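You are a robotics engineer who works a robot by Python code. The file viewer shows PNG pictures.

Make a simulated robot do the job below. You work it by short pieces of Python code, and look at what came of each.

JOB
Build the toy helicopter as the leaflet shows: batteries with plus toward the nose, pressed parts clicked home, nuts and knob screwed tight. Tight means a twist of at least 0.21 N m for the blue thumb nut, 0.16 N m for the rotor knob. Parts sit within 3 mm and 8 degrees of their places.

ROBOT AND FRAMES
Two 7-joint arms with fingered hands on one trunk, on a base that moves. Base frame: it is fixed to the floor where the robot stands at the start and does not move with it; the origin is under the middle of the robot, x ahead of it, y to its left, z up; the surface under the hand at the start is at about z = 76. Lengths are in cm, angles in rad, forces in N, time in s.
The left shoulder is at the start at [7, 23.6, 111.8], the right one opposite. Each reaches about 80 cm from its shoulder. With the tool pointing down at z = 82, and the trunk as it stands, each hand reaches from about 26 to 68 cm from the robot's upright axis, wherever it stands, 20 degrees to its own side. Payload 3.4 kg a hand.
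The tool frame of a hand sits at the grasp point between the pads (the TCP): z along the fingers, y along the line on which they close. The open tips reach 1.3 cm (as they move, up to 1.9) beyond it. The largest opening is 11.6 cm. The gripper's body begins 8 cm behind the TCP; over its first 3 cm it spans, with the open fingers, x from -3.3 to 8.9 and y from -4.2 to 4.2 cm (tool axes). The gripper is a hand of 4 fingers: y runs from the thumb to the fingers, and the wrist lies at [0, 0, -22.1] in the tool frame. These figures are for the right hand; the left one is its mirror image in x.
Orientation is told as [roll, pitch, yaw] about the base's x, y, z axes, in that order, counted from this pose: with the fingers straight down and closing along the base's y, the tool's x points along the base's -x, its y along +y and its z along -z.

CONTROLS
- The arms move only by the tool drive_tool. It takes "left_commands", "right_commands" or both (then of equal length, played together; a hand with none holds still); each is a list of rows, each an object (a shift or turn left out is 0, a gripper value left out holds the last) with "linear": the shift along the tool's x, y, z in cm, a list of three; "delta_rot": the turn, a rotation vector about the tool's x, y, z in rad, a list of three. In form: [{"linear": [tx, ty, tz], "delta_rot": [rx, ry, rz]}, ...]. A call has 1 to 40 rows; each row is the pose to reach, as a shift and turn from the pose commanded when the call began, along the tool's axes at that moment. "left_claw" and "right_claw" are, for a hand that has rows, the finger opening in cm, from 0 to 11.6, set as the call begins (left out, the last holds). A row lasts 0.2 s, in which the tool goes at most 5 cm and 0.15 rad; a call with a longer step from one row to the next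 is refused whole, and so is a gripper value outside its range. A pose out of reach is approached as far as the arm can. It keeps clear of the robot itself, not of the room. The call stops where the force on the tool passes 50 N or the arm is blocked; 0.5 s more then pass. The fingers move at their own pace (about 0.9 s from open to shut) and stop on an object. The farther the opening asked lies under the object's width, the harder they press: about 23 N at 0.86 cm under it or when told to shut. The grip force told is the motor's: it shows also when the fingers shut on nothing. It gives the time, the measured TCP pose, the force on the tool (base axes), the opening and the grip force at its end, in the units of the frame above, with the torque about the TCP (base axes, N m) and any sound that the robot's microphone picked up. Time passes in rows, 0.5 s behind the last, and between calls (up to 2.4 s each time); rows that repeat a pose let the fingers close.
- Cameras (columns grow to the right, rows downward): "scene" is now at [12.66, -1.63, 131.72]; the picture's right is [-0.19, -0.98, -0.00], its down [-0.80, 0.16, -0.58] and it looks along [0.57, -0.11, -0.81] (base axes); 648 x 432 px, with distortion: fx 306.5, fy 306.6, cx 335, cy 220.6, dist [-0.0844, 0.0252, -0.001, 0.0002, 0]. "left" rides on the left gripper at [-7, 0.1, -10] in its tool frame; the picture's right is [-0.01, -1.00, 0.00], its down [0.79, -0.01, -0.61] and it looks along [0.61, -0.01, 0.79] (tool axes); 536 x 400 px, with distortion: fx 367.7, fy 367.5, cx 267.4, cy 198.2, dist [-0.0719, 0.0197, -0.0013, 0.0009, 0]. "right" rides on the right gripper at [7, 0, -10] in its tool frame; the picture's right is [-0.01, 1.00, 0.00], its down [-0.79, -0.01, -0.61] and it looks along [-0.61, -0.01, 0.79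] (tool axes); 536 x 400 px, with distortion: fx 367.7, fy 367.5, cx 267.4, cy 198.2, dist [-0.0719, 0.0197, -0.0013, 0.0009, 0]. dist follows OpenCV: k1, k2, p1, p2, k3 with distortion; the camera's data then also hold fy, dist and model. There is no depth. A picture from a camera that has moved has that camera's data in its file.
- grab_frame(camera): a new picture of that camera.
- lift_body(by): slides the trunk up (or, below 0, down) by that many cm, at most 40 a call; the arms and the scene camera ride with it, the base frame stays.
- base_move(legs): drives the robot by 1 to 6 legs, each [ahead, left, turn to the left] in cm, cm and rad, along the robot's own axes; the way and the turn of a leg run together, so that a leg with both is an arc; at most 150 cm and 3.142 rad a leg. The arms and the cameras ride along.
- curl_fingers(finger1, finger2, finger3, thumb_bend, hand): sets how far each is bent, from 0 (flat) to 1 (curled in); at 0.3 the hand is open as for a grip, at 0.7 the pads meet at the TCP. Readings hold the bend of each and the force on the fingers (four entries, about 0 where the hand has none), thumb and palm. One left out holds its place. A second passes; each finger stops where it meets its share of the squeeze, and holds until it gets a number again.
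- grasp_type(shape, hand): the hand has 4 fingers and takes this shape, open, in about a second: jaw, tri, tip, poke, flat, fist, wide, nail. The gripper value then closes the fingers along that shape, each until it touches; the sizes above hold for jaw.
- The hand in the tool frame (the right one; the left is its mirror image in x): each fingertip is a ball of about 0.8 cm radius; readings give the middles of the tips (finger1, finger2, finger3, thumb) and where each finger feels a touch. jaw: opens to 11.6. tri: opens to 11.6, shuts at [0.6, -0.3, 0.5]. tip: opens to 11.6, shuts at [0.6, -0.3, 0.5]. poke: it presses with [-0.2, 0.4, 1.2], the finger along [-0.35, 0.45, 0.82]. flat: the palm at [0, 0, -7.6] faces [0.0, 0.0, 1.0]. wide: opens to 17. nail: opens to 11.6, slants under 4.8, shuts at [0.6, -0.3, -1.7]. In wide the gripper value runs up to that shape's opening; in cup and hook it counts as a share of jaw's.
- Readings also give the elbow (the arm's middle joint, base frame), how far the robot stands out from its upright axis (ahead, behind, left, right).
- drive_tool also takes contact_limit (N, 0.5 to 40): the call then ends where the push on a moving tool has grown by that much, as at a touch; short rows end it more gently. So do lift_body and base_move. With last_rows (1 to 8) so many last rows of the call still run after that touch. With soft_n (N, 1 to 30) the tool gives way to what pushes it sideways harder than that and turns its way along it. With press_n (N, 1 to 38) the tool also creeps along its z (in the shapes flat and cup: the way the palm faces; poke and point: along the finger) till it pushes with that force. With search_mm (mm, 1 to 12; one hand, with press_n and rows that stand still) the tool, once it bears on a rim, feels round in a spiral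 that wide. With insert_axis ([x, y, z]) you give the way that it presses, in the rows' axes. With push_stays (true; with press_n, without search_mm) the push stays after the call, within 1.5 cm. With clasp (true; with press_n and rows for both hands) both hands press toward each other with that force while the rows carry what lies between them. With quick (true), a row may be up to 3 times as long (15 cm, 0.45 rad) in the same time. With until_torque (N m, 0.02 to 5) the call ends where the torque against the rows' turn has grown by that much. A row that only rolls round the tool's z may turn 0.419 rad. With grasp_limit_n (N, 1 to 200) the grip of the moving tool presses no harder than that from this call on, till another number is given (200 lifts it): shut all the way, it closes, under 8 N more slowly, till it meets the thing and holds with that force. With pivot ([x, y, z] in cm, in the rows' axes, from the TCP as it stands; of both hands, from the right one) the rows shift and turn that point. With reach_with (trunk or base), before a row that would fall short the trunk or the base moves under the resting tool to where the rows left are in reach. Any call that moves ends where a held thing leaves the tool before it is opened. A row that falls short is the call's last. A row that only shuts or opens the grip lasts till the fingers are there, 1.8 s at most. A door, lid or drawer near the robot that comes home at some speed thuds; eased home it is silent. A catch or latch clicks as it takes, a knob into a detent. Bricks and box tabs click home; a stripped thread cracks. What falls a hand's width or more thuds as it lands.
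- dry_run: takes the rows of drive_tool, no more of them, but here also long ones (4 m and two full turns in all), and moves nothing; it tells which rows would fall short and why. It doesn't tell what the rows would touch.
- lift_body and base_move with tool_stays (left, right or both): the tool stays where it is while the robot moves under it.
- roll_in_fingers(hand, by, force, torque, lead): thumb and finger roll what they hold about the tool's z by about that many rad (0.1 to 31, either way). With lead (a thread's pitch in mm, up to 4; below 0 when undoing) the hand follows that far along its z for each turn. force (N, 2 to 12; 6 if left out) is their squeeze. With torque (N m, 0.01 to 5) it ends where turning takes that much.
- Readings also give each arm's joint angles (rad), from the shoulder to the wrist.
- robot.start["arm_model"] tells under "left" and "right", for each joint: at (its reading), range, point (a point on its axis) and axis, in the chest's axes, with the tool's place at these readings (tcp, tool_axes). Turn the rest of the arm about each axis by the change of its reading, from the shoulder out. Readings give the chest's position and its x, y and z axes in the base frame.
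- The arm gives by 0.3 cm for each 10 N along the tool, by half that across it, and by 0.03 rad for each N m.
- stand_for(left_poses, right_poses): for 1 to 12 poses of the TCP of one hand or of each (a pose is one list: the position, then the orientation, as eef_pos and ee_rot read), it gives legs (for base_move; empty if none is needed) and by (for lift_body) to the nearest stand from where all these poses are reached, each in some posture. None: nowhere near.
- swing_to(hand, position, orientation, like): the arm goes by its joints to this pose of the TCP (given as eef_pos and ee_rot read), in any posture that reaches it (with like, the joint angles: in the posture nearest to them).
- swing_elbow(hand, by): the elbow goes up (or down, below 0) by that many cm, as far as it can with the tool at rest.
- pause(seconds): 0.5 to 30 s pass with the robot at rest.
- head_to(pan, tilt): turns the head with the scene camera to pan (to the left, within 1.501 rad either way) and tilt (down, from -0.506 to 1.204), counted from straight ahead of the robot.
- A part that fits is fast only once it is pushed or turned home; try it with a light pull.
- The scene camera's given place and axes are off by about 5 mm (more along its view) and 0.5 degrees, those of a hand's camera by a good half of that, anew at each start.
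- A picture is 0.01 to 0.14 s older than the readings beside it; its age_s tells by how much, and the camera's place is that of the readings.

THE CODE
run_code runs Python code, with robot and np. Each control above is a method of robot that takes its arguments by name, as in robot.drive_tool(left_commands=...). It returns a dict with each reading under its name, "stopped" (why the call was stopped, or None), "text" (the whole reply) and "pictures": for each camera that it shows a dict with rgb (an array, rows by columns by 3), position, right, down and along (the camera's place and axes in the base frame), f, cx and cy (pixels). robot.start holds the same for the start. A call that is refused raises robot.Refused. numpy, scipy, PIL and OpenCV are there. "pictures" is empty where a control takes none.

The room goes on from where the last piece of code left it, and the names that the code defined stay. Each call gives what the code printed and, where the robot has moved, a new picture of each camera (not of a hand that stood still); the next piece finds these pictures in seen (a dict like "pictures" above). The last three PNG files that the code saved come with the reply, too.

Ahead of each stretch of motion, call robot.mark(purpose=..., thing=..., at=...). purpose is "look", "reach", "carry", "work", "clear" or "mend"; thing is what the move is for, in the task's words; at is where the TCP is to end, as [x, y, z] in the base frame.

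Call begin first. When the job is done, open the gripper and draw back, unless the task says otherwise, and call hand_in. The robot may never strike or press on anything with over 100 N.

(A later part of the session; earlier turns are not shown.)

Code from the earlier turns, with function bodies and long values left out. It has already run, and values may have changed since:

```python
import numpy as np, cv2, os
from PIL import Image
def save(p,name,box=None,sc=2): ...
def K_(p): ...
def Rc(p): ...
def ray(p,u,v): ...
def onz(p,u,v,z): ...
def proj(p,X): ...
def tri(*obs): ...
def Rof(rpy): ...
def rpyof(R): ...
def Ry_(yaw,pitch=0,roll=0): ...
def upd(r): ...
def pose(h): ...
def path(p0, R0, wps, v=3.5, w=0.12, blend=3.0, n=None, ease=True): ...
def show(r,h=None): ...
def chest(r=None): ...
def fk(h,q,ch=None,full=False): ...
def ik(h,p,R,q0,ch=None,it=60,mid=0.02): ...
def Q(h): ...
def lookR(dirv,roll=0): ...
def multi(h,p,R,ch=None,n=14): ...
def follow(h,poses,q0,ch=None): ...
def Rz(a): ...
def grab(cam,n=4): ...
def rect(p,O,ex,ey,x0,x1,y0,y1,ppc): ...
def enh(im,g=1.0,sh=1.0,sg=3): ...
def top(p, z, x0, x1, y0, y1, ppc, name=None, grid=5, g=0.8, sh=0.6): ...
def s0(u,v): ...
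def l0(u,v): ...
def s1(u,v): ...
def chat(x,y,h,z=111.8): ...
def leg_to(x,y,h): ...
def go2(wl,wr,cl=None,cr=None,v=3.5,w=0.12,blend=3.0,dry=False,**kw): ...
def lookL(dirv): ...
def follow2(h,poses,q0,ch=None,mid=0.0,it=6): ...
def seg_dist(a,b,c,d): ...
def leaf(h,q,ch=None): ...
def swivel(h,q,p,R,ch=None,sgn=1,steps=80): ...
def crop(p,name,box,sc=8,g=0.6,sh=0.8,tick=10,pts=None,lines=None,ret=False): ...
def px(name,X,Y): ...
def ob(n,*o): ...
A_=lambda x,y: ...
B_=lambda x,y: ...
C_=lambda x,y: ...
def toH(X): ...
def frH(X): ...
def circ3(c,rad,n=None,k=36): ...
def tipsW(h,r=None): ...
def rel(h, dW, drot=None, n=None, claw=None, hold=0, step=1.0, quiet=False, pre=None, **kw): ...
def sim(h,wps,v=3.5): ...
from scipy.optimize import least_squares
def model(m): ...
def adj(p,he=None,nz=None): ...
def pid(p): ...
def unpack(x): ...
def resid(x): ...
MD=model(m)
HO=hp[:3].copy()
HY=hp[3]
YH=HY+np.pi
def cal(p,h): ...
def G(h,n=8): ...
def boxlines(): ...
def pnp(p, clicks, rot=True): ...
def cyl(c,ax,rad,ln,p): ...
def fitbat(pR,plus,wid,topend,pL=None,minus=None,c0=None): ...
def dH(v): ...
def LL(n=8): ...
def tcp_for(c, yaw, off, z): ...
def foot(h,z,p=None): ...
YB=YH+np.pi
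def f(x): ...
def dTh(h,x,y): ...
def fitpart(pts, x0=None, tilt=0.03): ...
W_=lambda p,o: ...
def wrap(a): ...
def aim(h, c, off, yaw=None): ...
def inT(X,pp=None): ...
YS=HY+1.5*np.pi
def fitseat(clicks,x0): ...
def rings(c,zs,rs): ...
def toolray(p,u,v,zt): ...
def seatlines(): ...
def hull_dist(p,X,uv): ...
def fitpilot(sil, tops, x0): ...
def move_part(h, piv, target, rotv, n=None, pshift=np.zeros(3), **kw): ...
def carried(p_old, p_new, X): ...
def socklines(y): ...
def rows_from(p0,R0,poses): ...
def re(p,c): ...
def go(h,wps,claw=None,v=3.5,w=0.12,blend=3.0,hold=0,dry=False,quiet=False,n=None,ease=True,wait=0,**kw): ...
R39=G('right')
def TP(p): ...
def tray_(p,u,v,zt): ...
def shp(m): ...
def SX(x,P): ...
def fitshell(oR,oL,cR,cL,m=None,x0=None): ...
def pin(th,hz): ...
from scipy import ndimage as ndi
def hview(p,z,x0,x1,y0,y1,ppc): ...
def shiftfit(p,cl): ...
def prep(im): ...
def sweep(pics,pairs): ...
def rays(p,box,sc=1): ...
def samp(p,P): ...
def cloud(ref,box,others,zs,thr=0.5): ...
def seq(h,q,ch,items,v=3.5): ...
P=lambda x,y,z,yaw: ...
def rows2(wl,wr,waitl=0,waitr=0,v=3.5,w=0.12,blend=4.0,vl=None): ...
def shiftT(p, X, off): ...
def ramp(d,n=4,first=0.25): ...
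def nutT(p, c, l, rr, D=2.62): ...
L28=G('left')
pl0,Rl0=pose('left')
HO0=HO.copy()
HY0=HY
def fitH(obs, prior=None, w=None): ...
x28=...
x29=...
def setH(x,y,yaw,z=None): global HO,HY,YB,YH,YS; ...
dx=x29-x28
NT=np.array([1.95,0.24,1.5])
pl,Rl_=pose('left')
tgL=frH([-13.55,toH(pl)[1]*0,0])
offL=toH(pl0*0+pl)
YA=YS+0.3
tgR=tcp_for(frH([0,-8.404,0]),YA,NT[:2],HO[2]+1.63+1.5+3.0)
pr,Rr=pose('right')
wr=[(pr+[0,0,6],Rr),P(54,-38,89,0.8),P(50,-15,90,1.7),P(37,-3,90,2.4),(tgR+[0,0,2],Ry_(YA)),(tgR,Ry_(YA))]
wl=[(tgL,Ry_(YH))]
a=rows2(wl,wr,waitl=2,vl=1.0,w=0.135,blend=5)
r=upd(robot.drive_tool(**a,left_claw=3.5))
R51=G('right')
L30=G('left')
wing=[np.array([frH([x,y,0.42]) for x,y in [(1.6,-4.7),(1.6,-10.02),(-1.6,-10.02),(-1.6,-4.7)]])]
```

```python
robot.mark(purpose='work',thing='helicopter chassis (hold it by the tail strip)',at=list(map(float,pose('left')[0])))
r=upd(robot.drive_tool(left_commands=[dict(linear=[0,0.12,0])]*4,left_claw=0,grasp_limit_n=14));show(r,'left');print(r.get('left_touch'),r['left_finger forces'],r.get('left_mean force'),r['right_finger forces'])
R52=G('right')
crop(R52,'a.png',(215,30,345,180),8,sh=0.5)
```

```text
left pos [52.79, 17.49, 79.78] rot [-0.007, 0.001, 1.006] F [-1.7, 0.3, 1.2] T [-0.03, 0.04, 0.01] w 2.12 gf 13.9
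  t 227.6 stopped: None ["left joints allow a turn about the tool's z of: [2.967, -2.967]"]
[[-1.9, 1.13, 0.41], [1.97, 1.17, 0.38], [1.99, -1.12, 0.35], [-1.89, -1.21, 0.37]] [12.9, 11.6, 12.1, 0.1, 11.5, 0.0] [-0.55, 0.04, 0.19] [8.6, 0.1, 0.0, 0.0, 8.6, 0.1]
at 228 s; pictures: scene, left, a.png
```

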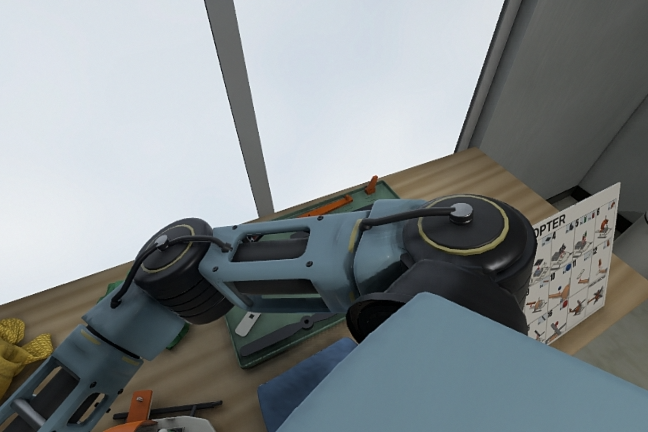

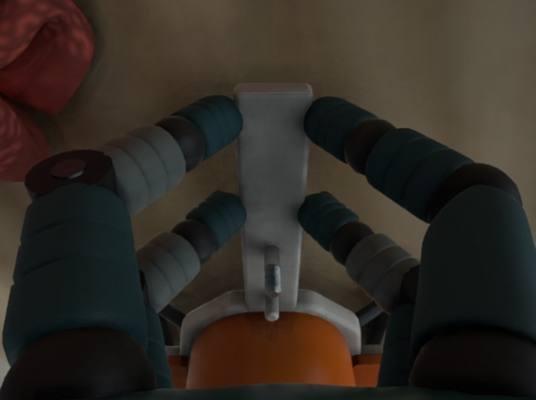

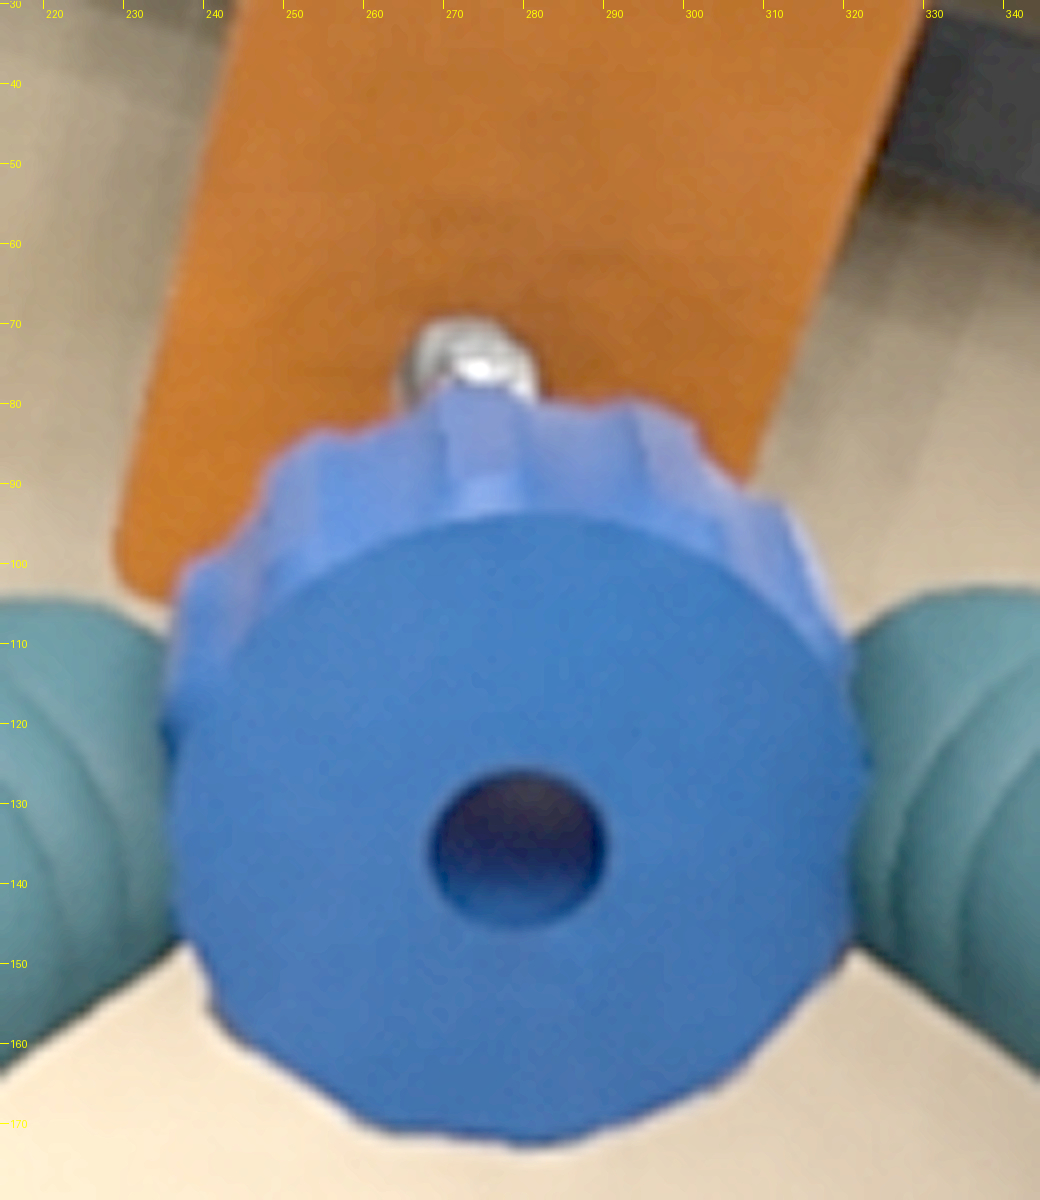

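```python
tp,tR=TP(R52)
nt=tray_(R52,*A_(519,849)[1:],-0.15);print('nut top',nt,nutT(R52,A_(519,849),A_(170,849),A_(866,849)))
for zz in (0.3,0.42,0.6):
    e1=[onz(*A_(*c),HO[2]+zz) for c in [(240,0),(118,530)]];e2=[onz(*A_(*c),HO[2]+zz) for c in [(925,0),(750,475)]]
    dirn=(e1[1]-e1[0]);dirn/=np.linalg.norm(dirn);w_=[np.cross(dirn,e-e1[0])[2] for e in e2]
    sb=onz(*A_(465,383),HO[2]+zz);print(zz,w_,np.cross(dirn,sb-e1[0])[2],sb,toH(sb),tR.T@(sb-tp),np.arctan2(dirn[1],dirn[0])+np.pi/2)
sb=onz(*A_(465,383),HO[2]+0.42)
nc=tp+tR@nt
crop(R52,'b.png',(215,30,345,180),6,sh=0.5,lines=[circ3(sb,0.36),circ3(sb+[0,0,1.2],0.3),circ3(nc,1.31),circ3(nc,0.32),circ3(nc-[0,0,1.65],1.38)])
print(rpyof(tR))
```

```text
nut top [ 1.923  0.231 -0.15 ] [ 1.91   0.231 -0.124]
0.3 [np.float64(3.2646780901890295), np.float64(3.22983694169723)] 1.6041207686773191 [38.564 10.433 79.683] [-0.165 -8.447  0.3  ] [1.804 0.1   5.387] 4.168473622334323
0.42 [np.float64(3.239310420137661), np.float64(3.20473999933623)] 1.5916561993512794 [38.605 10.424 79.803] [-0.179 -8.408  0.42 ] [1.845 0.098 5.267] 4.168473622334323
0.6 [np.float64(3.2012589150606106), np.float64(3.1670945857947284)] 1.5729593453622277 [38.665 10.411 79.983] [-0.2  -8.35  0.6 ] [1.907 0.096 5.087] 4.168473622334323
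[ 0.006 -0.001  2.878]
at 228 s; pictures: b.png
```

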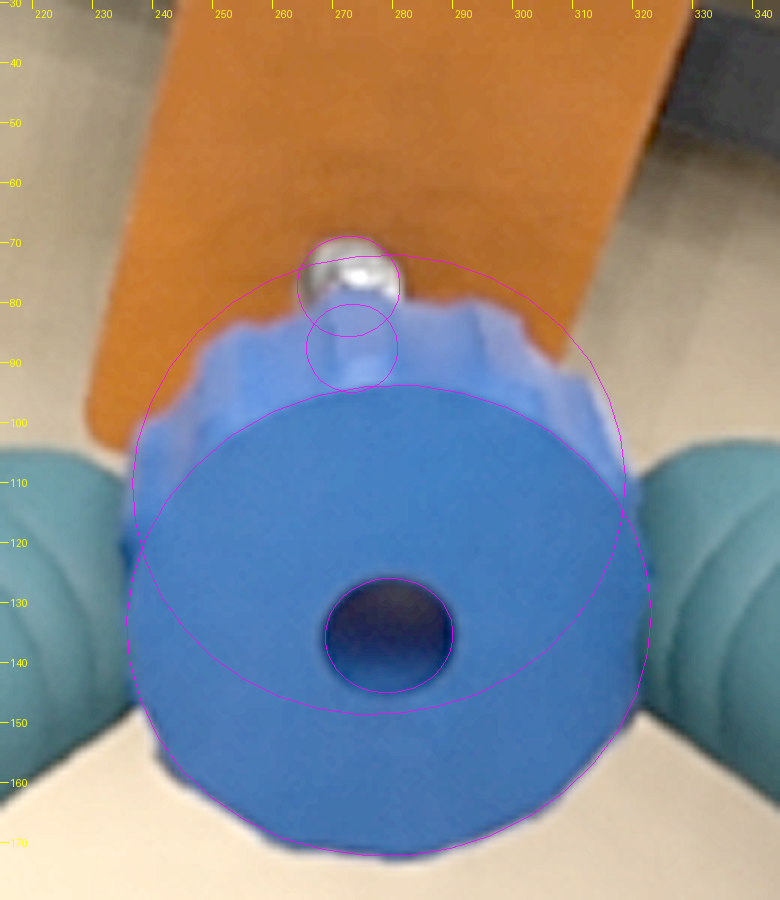

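```python
d=sb-nc;print(d)
p0,R0=pose('right');z_start=p0[2]
rows=[dict(linear=list(map(float,R0.T@np.array([d[0],d[1],-h_])))) for h_ in (0.5,1.0,1.5,2.0,2.3,2.5,2.7,2.9,3.1,3.3,3.5)]
r=upd(robot.drive_tool(right_commands=rows,contact_limit=3));show(r);print(r.get('right_touch'),r['right_finger forces'])
R53=G('right');crop(R53,'a.png',(190,10,370,190),6,sh=0.5);print(TP(R53)[0]-tp)
```

```text
[-0.053  0.117 -5.418]
left pos [52.84, 17.48, 79.78] rot [-0.007, 0.001, 1.006] F [2.1, -0.6, 0.1] T [-0.01, 0.03, 0.0] w 2.12 gf 14.3
right pos [36.77, 11.17, 81.7] rot [0.006, -0.002, 2.878] F [-2.0, 0.4, 1.4] T [-0.05, 0.0, 0.0] w 1.51 gf 9.8
  t 230.3 stopped: None ["right joints allow a turn about the tool's z of: [2.443, -3.665]"]
[[1.96, 1.68, 0.38], None, None, [1.86, -0.98, 0.38]] [9.6, 0.0, 0.0, 0.0, 9.0, 0.1]
[-0.036  0.272 -3.27 ]
at 230 s; pictures: scene, right, a.png
```

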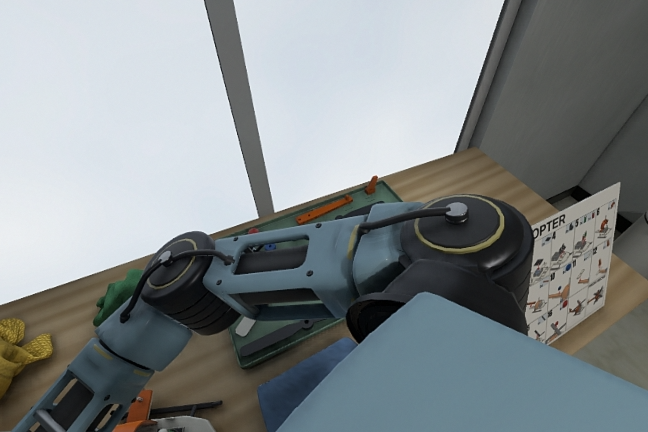

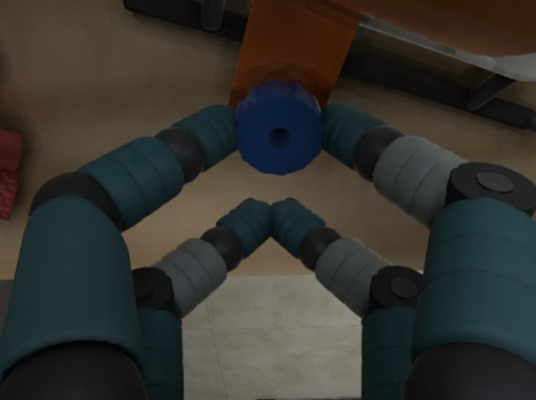

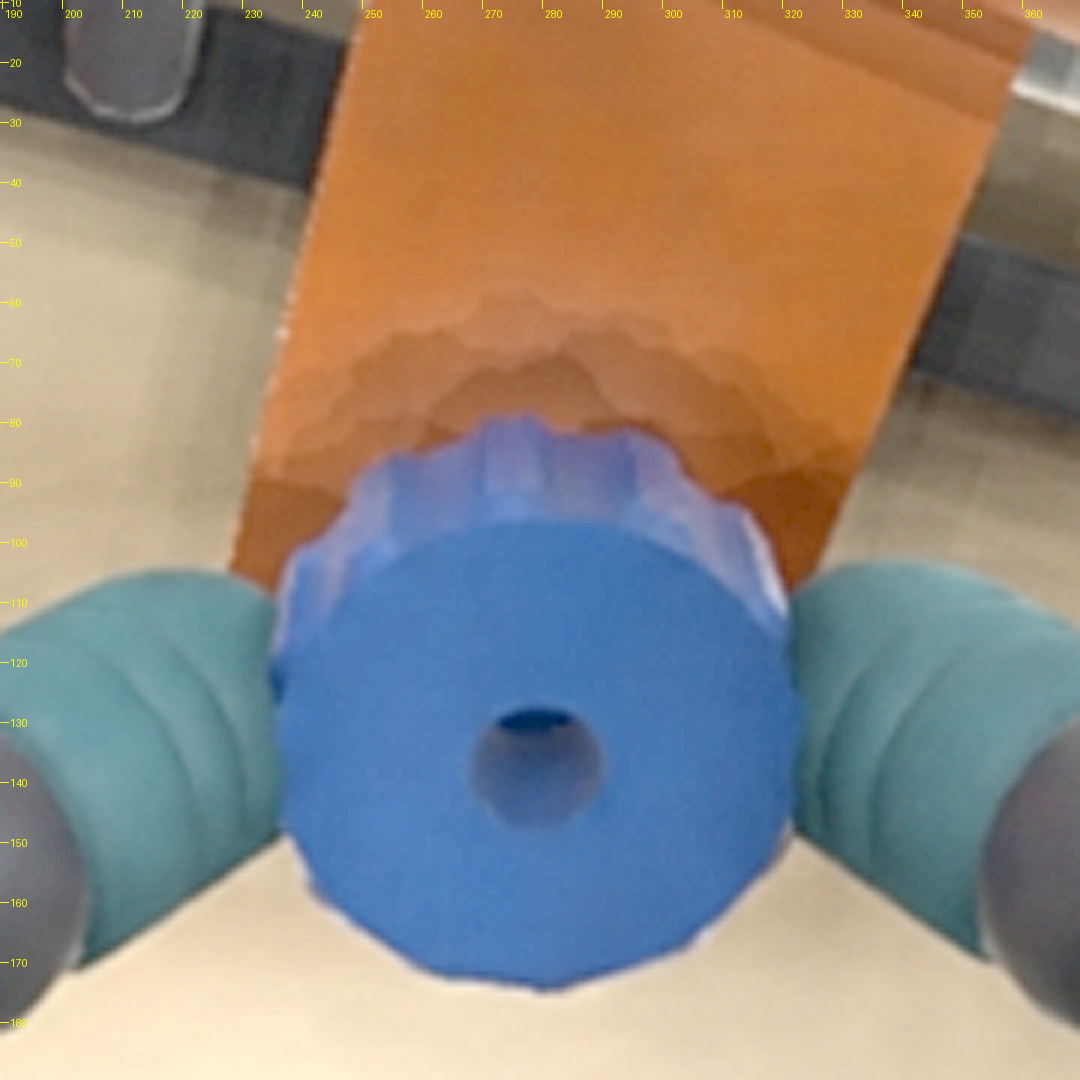

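```python
robot.mark(purpose='work',thing='blue thumb nut (right wing)',at=list(map(float,pose('right')[0]-[0,0,0.6])))
PV=[1.88,0.22,0.5]
print(robot.dry_run(right_commands=[dict(delta_rot=[0,0,0.4*k]) for k in (1,2)])['text'][:200])
rows=[dict(delta_rot=[0,0,0.1*k]) for k in (0,0,1,2,3,3,3)]
r=upd(robot.drive_tool(right_commands=rows,pivot=PV,press_n=3));show(r);print(r.get('right_touch'),r['right_finger forces'],r.get('right_mean force'),r.get('left_mean force'))
print([l for l in r['text'].split('\n') if not l.startswith(('left_','right_'))])
R54=G('right');crop(R54,'a.png',(190,10,370,190),6,sh=0.5);print(TP(R54)[0]-tp)
```

```text
every row is in reach
right fingertips at the last pose, as now bent (base frame): [[35.9, 8.5, 81.4], [35.4, 12.6, 81.4], [36.4, 13.1, 81.4], [39.1, 10.4, 81.4]]
left pos [52.83, 17.48, 79.78] rot [-0.007, 0.001, 1.006] F [2.1, 0.0, 0.1] T [0.0, 0.0, 0.02] w 2.12 gf 14.0
right pos [37.05, 11.67, 81.66] rot [0.006, 0.006, 2.584] F [-3.1, 1.1, 2.3] T [-0.05, 0.01, 0.02] w 1.51 gf 10.2
  t 232.0 stopped: None ["right joints allow a turn about the tool's z of: [2.269, -3.84]"]
[[1.9, 1.59, 0.37], None, None, [1.84, -1.01, 0.39]] [9.9, 0.0, 0.0, 0.1, 9.3, 0.0] [-2.57, 0.79, 3.04] [1.61, -0.01, 0.06]
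['time_s: 232.0', "right joints allow a turn about the tool's z of: [2.269, -3.84]", 'trunk travel left (down, up): [-70.2, 23.8]', 'robot x, y, heading: [11.62, -14.75, 0.355]', 'stands out: [58.0, 26.3, 44.0, 29.8]', 'chest position: [11.78, -14.37, 119.48]', 'chest axes: [[0.9378, 0.3471, -0.0028], [-0.3471, 0.9378, -0.0014], [0.0021, 0.0023, 1.0]]', 'head pan, tilt: [-1.052, 0.85]']
[ 0.281  0.585 -3.364]
at 232 s; pictures: scene, right, a.png
```

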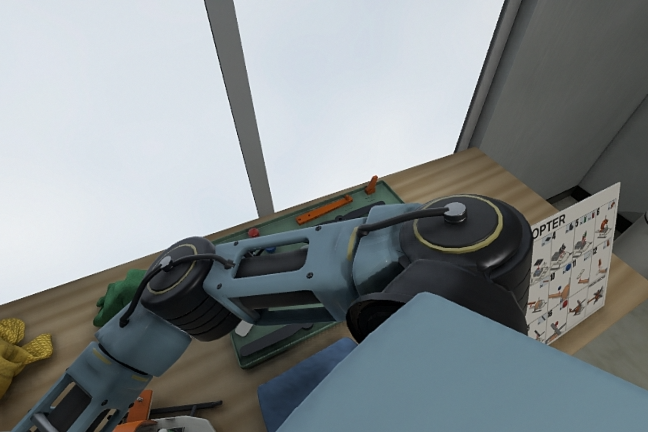

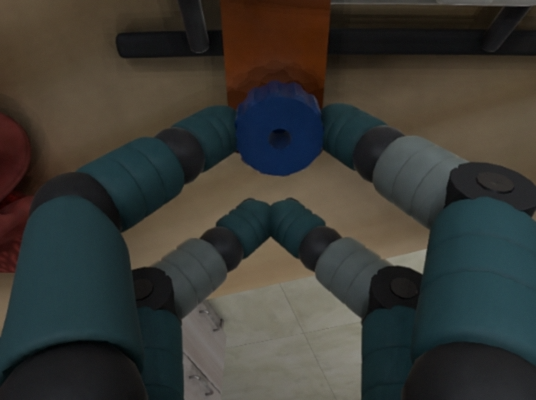

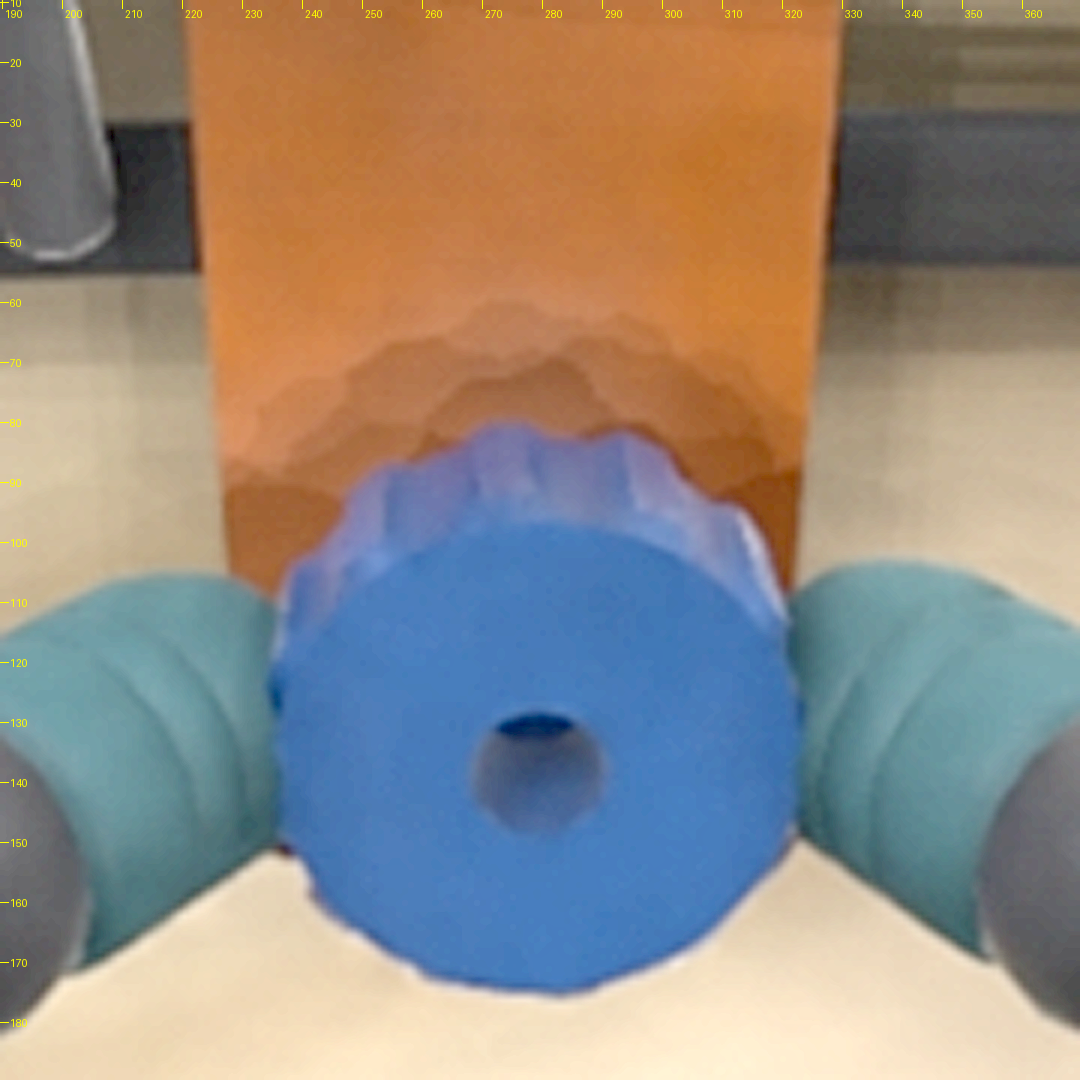

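```python
def full(r): print(' | '.join(l for l in r['text'].split('\n') if not l.startswith(('left_','trunk','stands','chest','head','robot x'))))
r=upd(robot.roll_in_fingers(hand='right',by=0.3,force=6,torque=0.15));full(r);print(r['left_force'],r['left_wrist_torque'])
R55=G('right');crop(R55,'a.png',(190,10,370,190),6,sh=0.5);print(TP(R55)[0]-tp)
```

```text
time_s: 236.9 | right_eef_pos: [37.29, 11.71, 81.62] | right_ee_rot: [0.011, 0.004, 2.285] | right_force: [-0.3, -0.4, 0.9] | right_mean force: [0.21, 1.44, 0.74] | right_wrist_torque: [0.02, -0.03, -0.03] | right_gripper_width: 2.14 | right_gripper_force: 0.1 | right_shape: tip | right_bend: [0.62, 0.69, 0.69, 0.6] | right_finger forces: [0.1, 0.1, 0.0, 0.0, 0.2, 0.0] | right_fingertips: [[1.93, 2.02, 0.34], [-1.86, 1.01, 0.37], [-1.91, -1.0, 0.47], [1.96, -2.21, 0.44]] | right_joint angles: [1.164, -0.246, -1.698, 1.279, -1.941, 1.447, 1.215] | right_elbow: [45.15, -17.27, 108.77] | fingers rolled: 0.297 | strokes: 1
[-1.2, -0.5, -0.4] [0.03, -0.01, 0.02]
[ 0.406  0.632 -3.509]
at 237 s; pictures: scene, right, a.png
```

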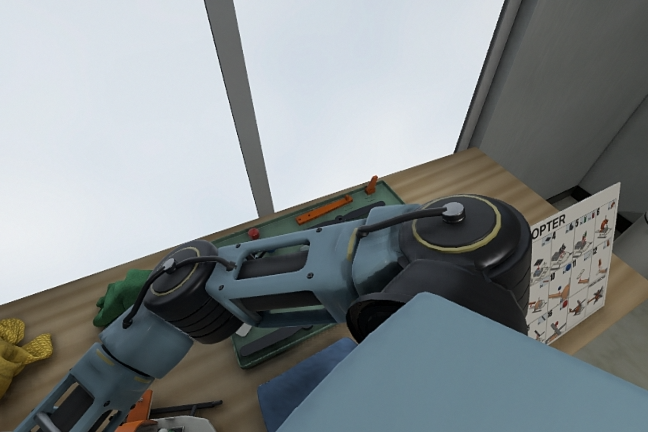

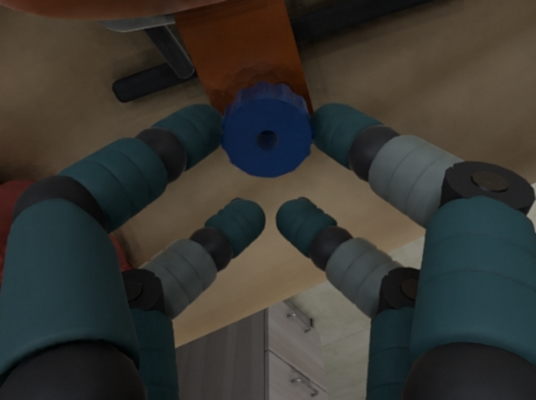

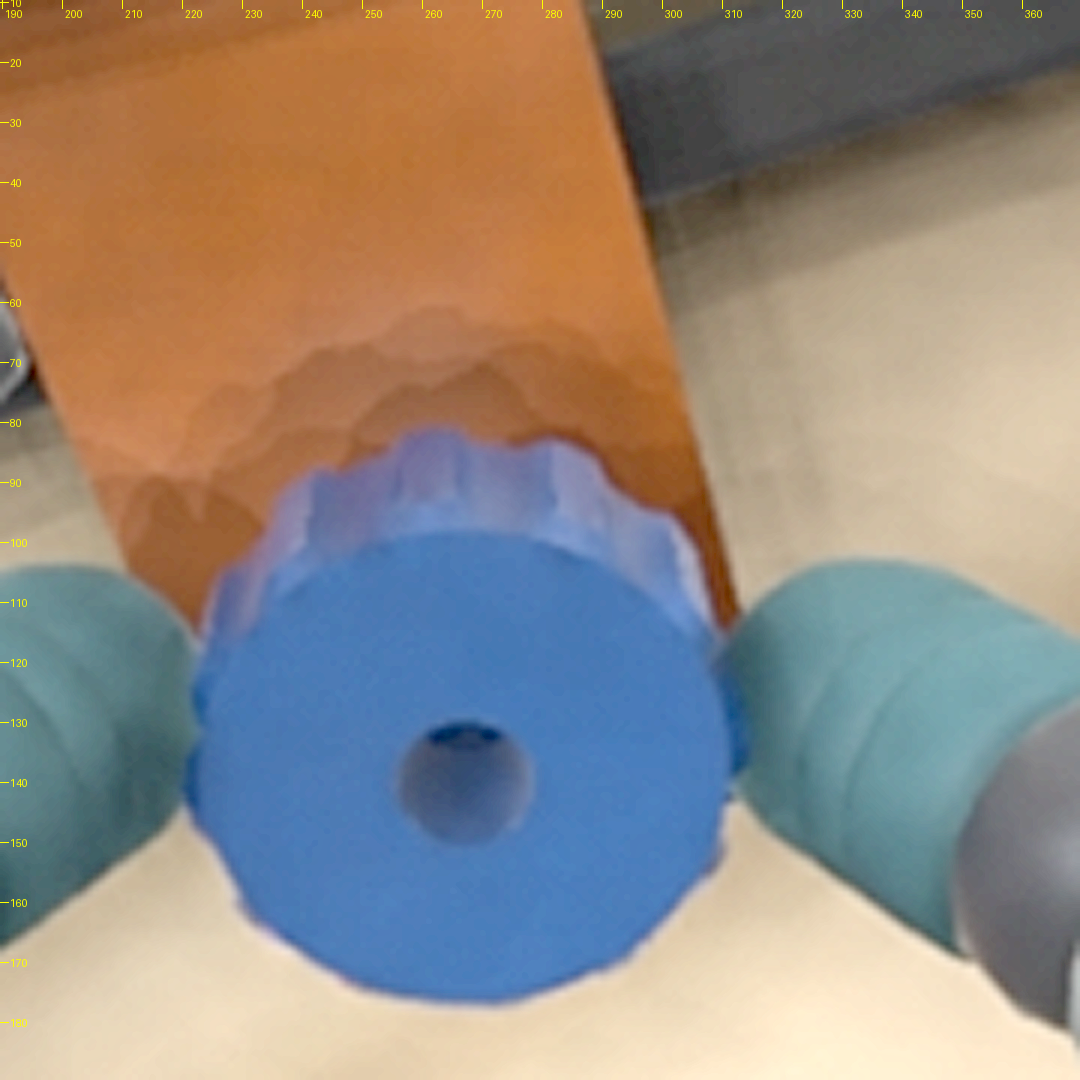

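```python
def px39(x,y): return (R39,60+(x+.5)/3-.5,20+(y+.5)/3-.5)
b1=onz(*px39(429,74),76.58);b2=onz(*px39(834,61),76.58);print(b1,b2,np.linalg.norm(b1-b2))
hm39=np.array([52.46,-60.52,76.58]);e_y=(b1-b2)/np.linalg.norm(b1-b2);e_x=np.cross(e_y,[0,0,1.]);print('front x',(b1-hm39)@e_x)
def onplane(p,u,v,P0,n):
    o,d=ray(p,u,v);return o+d*((P0-o)@n)/(d@n)
for c in [(417,95),(414,115),(421,135),(445,153),(490,165),(560,170),(630,170),(700,168),(780,155),(830,130),(850,100)]:
    X=onplane(*px39(*c),b1,e_x)-hm39;print(c,round(X@e_y,2),round(X[2],2))
crop(R55,'a.png',(270,80,536,400),4)
```

```text
[ 47.554 -63.639  76.58 ] [ 50.832 -54.87   76.58 ] 9.360506352654161
front x 3.5034009199508858
(417, 95) 4.66 1.75
(414, 115) 4.5 3.27
(421, 135) 4.15 4.67
(445, 153) 3.53 5.85
(490, 165) 2.61 6.64
(560, 170) 1.32 7.05
(630, 170) 0.07 7.17
(700, 168) -1.17 7.18
(780, 155) -2.66 6.59
(830, 130) -3.8 5.18
(850, 100) -4.53 3.19
at 237 s; pictures: a.png
```

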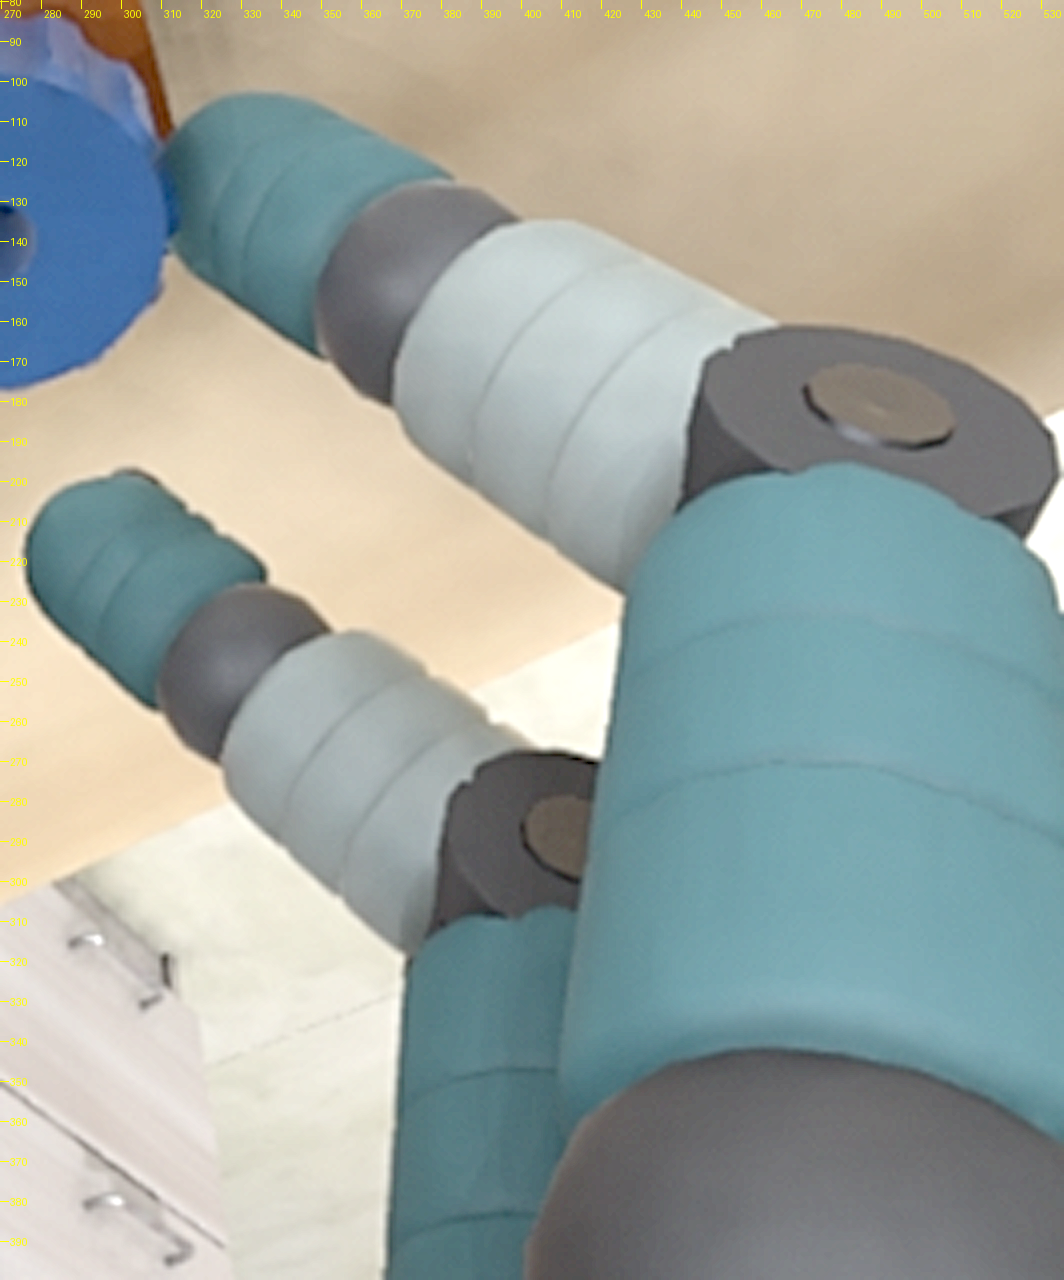

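```python
tp,tR=TP(R55)
def onx(c,x): return tR.T@(onplane(*c,tp+tR@np.array([x,0,0]),tR[:,0])-tp)
print('tip',onx(A_(265,195),1.9),'dip',onx(A_(440,295),1.9),'pip',onx(A_(880,408),2.8),'pip outer',onx(A_(1058,450),2.8),'base',onx(A_(780,1310),1.9))
print('far tip',onx(A_(108,555),-1.85),'dip',onx(A_(250,675),-1.85),'pip',onx(A_(580,835),-1.0))
def finger(x,s,yt):
    # chain of sphere centres and radii in the tool frame for a tip at y=yt
    J=np.array([[x,s*yt,0.42],[x,s*(yt+0.95),-1.25],[x,s*(3.15+0.55*yt),-3.5],[x,s*2.3,-7.8]]);rad=[0.7,0.78,0.95,1.1];out=[]
    for i in range(3):
        for t in np.linspace(0,1,6): out.append(np.r_[J[i]*(1-t)+J[i+1]*t,rad[i]*(1-t)+rad[i+1]*t])
    return np.array(out)
def handpts(yn,yf):
    F=np.vstack([finger(1.9,1,yn),finger(1.9,-1,yn),finger(-1.9,1,yf),finger(-1.9,-1,yf)])
    B=np.array([[x,y,z_,0] for x in np.linspace(-3.3,3.3,4) for y in np.linspace(-4.2,4.2,5) for z_ in (-8,-10,-12.3)])
    Cm=np.array([[x,y,z_,0] for x in (5,7,8.9) for y in (-1.6,0,1.6) for z_ in (-8.3,-10,-12)])
    return np.vstack([F,B,Cm])
prof=np.array([(4.68,0),(4.66,1.75),(4.52,3.27),(4.1,4.7),(3.5,5.8),(2.63,6.62),(1.25,7.1),(0,7.2)])
prof=np.vstack([np.linspace(a_,b_,5) for a_,b_ in zip(prof[:-1],prof[1:])])
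DOME=[[x,s*y,z_] for x in np.linspace(-1,3.5,10) for y,z_ in prof for s in (1,-1)]
DOME+=[[-1-4.4*np.sin(t)*y/4.68,s*y*np.cos(t),z_] for t in np.linspace(0,np.pi/2,12) for y,z_ in prof for s in (1,-1)]
DOME=np.array(DOME);MAST=np.vstack([[[1.6+r_*np.cos(t),r_*np.sin(t),z_] for t in np.linspace(0,6.28,12)] for z_,r_ in [(7.4,1.6),(8.4,1.2)]+[(q,0.4) for q in np.linspace(8.4,14,12)]])
from scipy.spatial import cKDTree
def clr(X,O): return (cKDTree(O).query(X[:,:3])[0]-X[:,3]).min()
def handH(c,yaw,piv,yn,yf,mirror=False):
    X=handpts(yn,yf).copy()
    if mirror:X[:,0]*=-1
    X[:,:3]=(X[:,:3]-piv)@(Rz(-HY)@Ry_(yaw)).T+c;return X
LH=handH([-13.55,0,0.35],YH,[0,0,0],1.75,1.75,True)
for ph in np.arange(-1.4,1.41,0.2):
    X=handH([0,-8.4,1.3],YS+ph,[1.9,0,0.42],2.4,1.2)
    print(round(ph,1),'dome %.1f mast %.1f left %.1f'%(clr(X,DOME),clr(X,MAST),clr(X,LH[:,:3])-0.8))
```

```text
tip [1.9   2.006 0.355] dip [ 1.9    2.996 -1.198] pip [ 2.8    4.494 -3.909] pip outer [ 2.8    5.241 -4.29 ] base [ 1.9    2.532 -7.962]
far tip [-1.85   0.93   0.457] dip [-1.85   2.039 -1.141] pip [-1.     3.909 -3.592]
-1.4 dome -0.7 mast 2.7 left 3.8
-1.2 dome -0.5 mast 3.2 left 3.7
-1.0 dome -0.0 mast 3.8 left 4.2
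-0.8 dome 0.7 mast 2.7 left 5.2
-0.6 dome 1.4 mast 1.6 left 5.7
-0.4 dome 2.1 mast 1.0 left 5.6
-0.2 dome 2.7 mast 1.2 left 5.7
-0.0 dome 2.9 mast 1.0 left 5.9
0.2 dome 2.3 mast 1.5 left 6.1
0.4 dome 1.6 mast 2.5 left 5.3
0.6 dome 0.9 mast 3.7 left 4.2
0.8 dome 0.3 mast 3.3 left 3.4
1.0 dome -0.2 mast 2.8 left 3.1
1.2 dome -0.6 mast 2.3 left 3.3
1.4 dome -0.7 mast 2.2 left 3.1
at 237 s; pictures: none, as the robot has not moved
```

```python
nt=nutT(R55,(R55,267.1,140.1),(R55,223.3,140.1),(R55,311.6,140.1));print(nt)
PV=np.array([1.9,0.0,0.5])
def back(dphi,corr=(0,0,0),claw=3.5,wait=1,h='right',PV_=None,rate=0.3):
    n=int(np.ceil(abs(dphi)/rate));c=np.array(corr,float)
    rows=[dict(linear=[0,0,0])]*wait+[dict(linear=list(map(float,c*min(1,k/2))),delta_rot=[0,0,float(-dphi*k/n)]) for k in range(1,n+1)]
    a={h+'_commands':rows,h+'_claw':claw,'pivot':list(map(float,PV if PV_ is None else PV_))}
    try: return upd(robot.drive_tool(**a))
    except robot.Refused as e:
        print('refused',e);return None
def stroke(dphi,h='right',PV_=None,rate=0.27,wait=2,press=2.5,grip=10,ut=0.1,hold=0,dz=0):
    n=int(np.ceil(abs(dphi)/rate))
    rows=[dict(linear=[0,0,0])]*wait+[dict(linear=[0,0,float(dz*k/n)],delta_rot=[0,0,float(dphi*k/n)]) for k in range(1,n+1)];rows+=[rows[-1]]*hold
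    a={h+'_commands':rows,h+'_claw':0,'pivot':list(map(float,PV if PV_ is None else PV_)),'grasp_limit_n':grip}
    if press:a['press_n']=press
    if ut:a['until_torque']=ut
    return upd(robot.drive_tool(**a))
def rep(r,h='right',PV_=None):
    p,R=pose(h);pv=R@(PV if PV_ is None else PV_);F=np.array(r.get(h+'_mean force') or r[h+'_force']);T=np.array(r[h+'_wrist_torque'])-np.cross(pv/100,F)
    print('t',r['time_s'],'piv',(p+pv).round(2),'yaw %.2f'%rpyof(R)[2],'F',F,'Tz %.3f'%T[2],'ff',r[h+'_finger forces'],'stop',r['stopped'],[l for l in r['text'].split('\n') if 'heard' in l or 'sound' in l])
ph_now=wrap(rpyof(pose('right')[1])[2]-YS);print(ph_now)
r=back(0.7-ph_now,corr=[nt[0]-1.9,nt[1]+0.04,nt[2]-0.0],wait=0)
if r: rep(r)
```

```text
[ 1.883 -0.14  -0.347]
-0.3008641983045197
refused row 1 steps farther than a row can; nothing moved
at 237 s; pictures: scene
```

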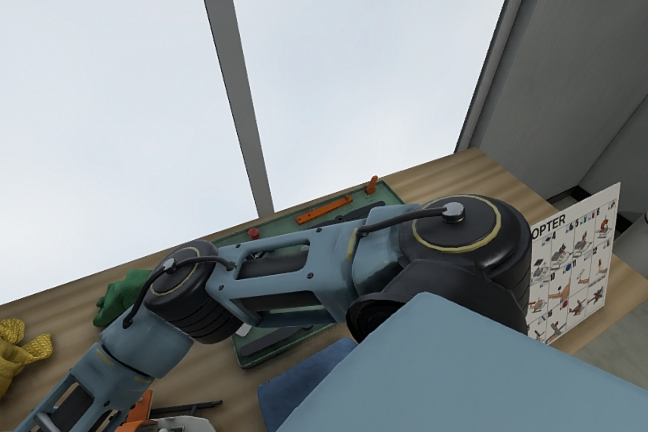

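```python
def back(dphi,corr=(0,0,0),claw=3.5,wait=1,h='right',PV_=None,rate=0.26):
    n=int(np.ceil(abs(dphi)/rate));c=np.array(corr,float)
    rows=[dict(linear=[0,0,0])]*wait+[dict(linear=list(map(float,c*min(1,k/2))),delta_rot=[0,0,float(-dphi*k/n)]) for k in range(1,n+1)]
    return upd(robot.drive_tool(**{h+'_commands':rows,h+'_claw':claw,'pivot':list(map(float,PV if PV_ is None else PV_)),'quick':True}))
r=back(0.7-ph_now,corr=[nt[0]-1.9,nt[1]+0.04,nt[2]-0.0],wait=0);rep(r)
R56=G('right');crop(R56,'a.png',(190,10,370,190),5,sh=0.5)
```

```text
t 238.2 piv [38.36 10.31 81.6 ] yaw -3.00 F [-0.7  0.1  0.4] Tz 0.026 ff [0.0, 0.0, 0.1, 0.0, 0.0, 0.0] stop None []
at 238 s; pictures: scene, right, a.png
```

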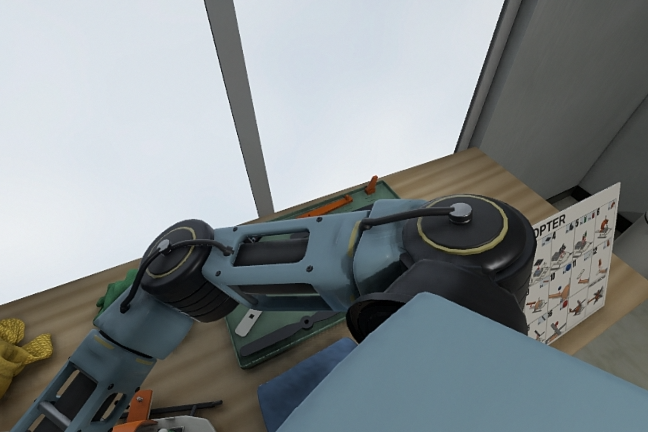

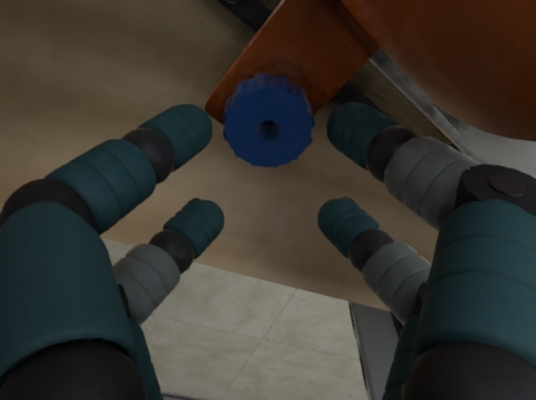

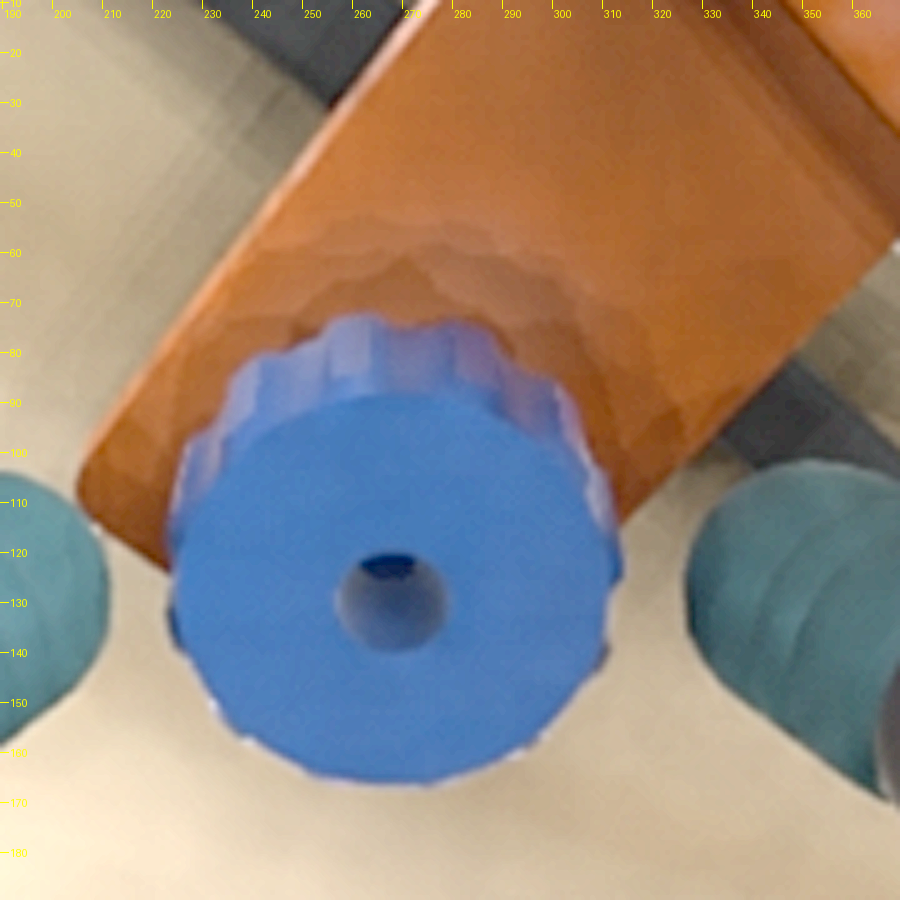

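```python
print(nutT(R56,A_(392,603),A_(175,603),A_(609,603)))
r=stroke(1.55,rate=0.148,ut=0.12);rep(r);print(r.get('right_touch'),r['left_force'],r['left_wrist_torque'])
R57=G('right');crop(R57,'a.png',(190,10,370,190),5,sh=0.5)
```

```text
[ 2.035 -0.111 -0.003]
t 244.4 piv [38.38 10.31 81.19] yaw 1.73 F [-2.1  1.1  1.2] Tz 0.006 ff [9.2, 0.1, 0.0, 0.0, 7.4, 0.0] stop None []
[[1.86, 1.12, 0.35], None, None, [1.83, -1.41, 0.47]] [0.6, -0.6, -0.4] [0.02, -0.01, 0.03]
at 244 s; pictures: scene, right, a.png
```

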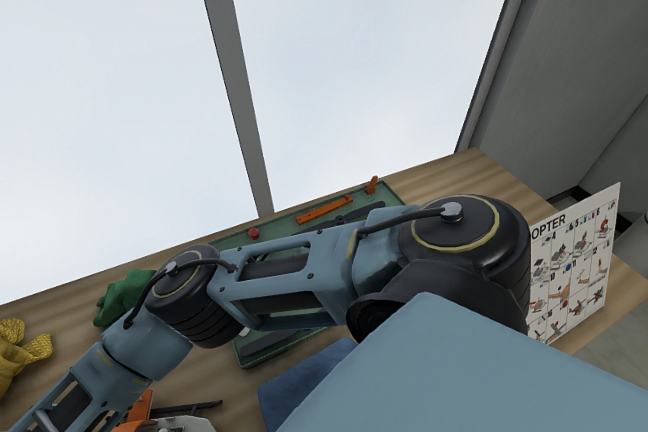

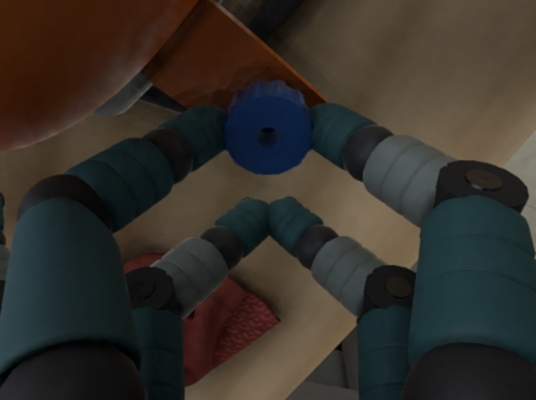

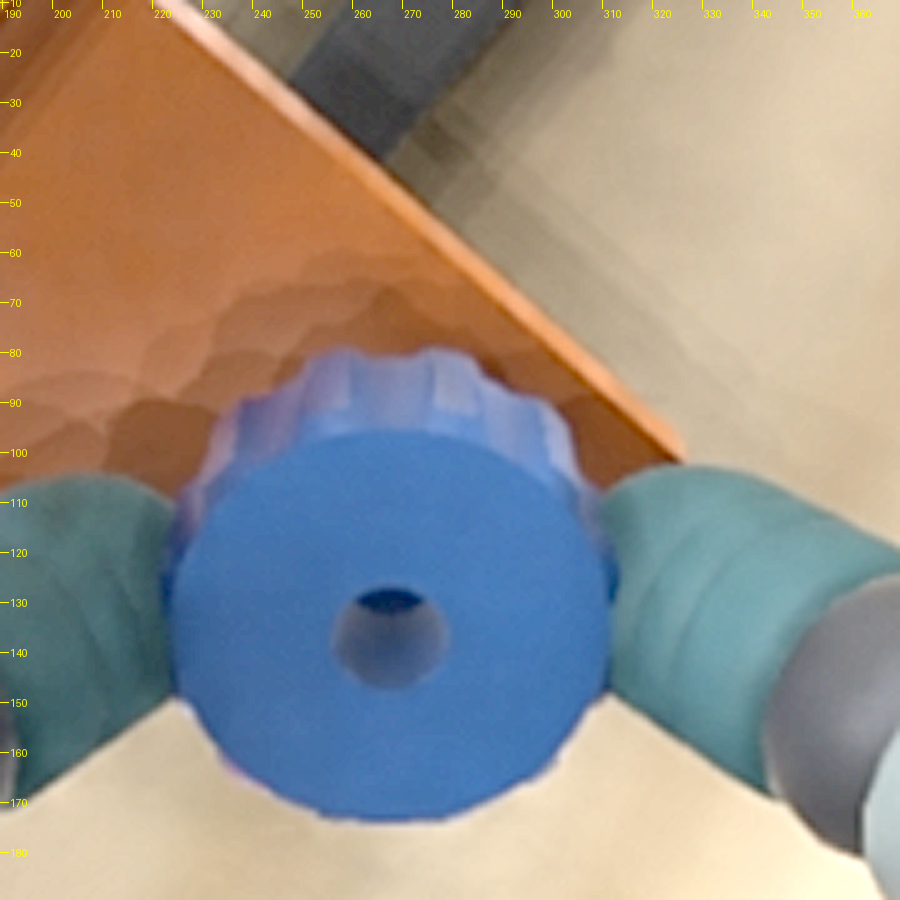

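```python
def bluec(p,box=(200,60,340,200)):
    im=p['rgb'][box[1]:box[3],box[0]:box[2]].astype(float);m=(im[...,2]>1.45*im[...,1])&(im[...,2]>1.8*im[...,0])
    m=ndi.binary_fill_holes(ndi.binary_opening(m,iterations=2));l,n=ndi.label(m);k=np.argmax(np.bincount(l.ravel())[1:])+1;return l==k
def holefit(p):
    m=bluec(p);ys,xs=np.nonzero(m);u0=xs.mean()+200;v0=ys.max()+60-37
    im=p['rgb'].astype(np.float32);f=im[...,2]-im[...,0]*1.0
    best=None;t=np.linspace(0,2*np.pi,60,endpoint=False)
    def sc(x):
        a,b=10.9,9.7
        g=lambda s:ndi.map_coordinates(f,[x[1]+b*s*np.sin(t),x[0]+a*s*np.cos(t)],order=1)
        return -(g(1.13)-g(0.87)).mean()
    from scipy.optimize import minimize
    c=min([minimize(sc,[u0+du,v0+dv],method='Nelder-Mead',options=dict(initial_simplex=np.array([[u0+du,v0+dv],[u0+du+1,v0+dv],[u0+du,v0+dv+1]]))) for du,dv in [(0,0),(0,-3),(0,3)]],key=lambda s:s.fun)
    return c.x
ims=[]
for p in (R52,R53,R54,R55,R56,R57):
    c=holefit(p);u,v=c;print(c.round(1))
    M=np.array([[1/12,0,u-15],[0,1/12,v-15]]);im=cv2.warpAffine(p['rgb'],M,(360,360),flags=cv2.INTER_CUBIC|cv2.WARP_INVERSE_MAP)
    im=np.clip(im.astype(float)*255/im[:40,:,2].mean()*0.7,0,255).astype(np.uint8);im[180,::6]=255;im[60,::6]=255;im[120,::6]=255;ims.append(im)
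Image.fromarray(np.vstack([np.hstack(ims[:3]),np.hstack(ims[3:])])).save('d.png')
```

```text
[279.5 135.3]
[279.3 137.4]
[279.3 138.4]
[267.  139.9]
[268. 130.]
[267.6 137.1]
at 244 s; pictures: d.png
```

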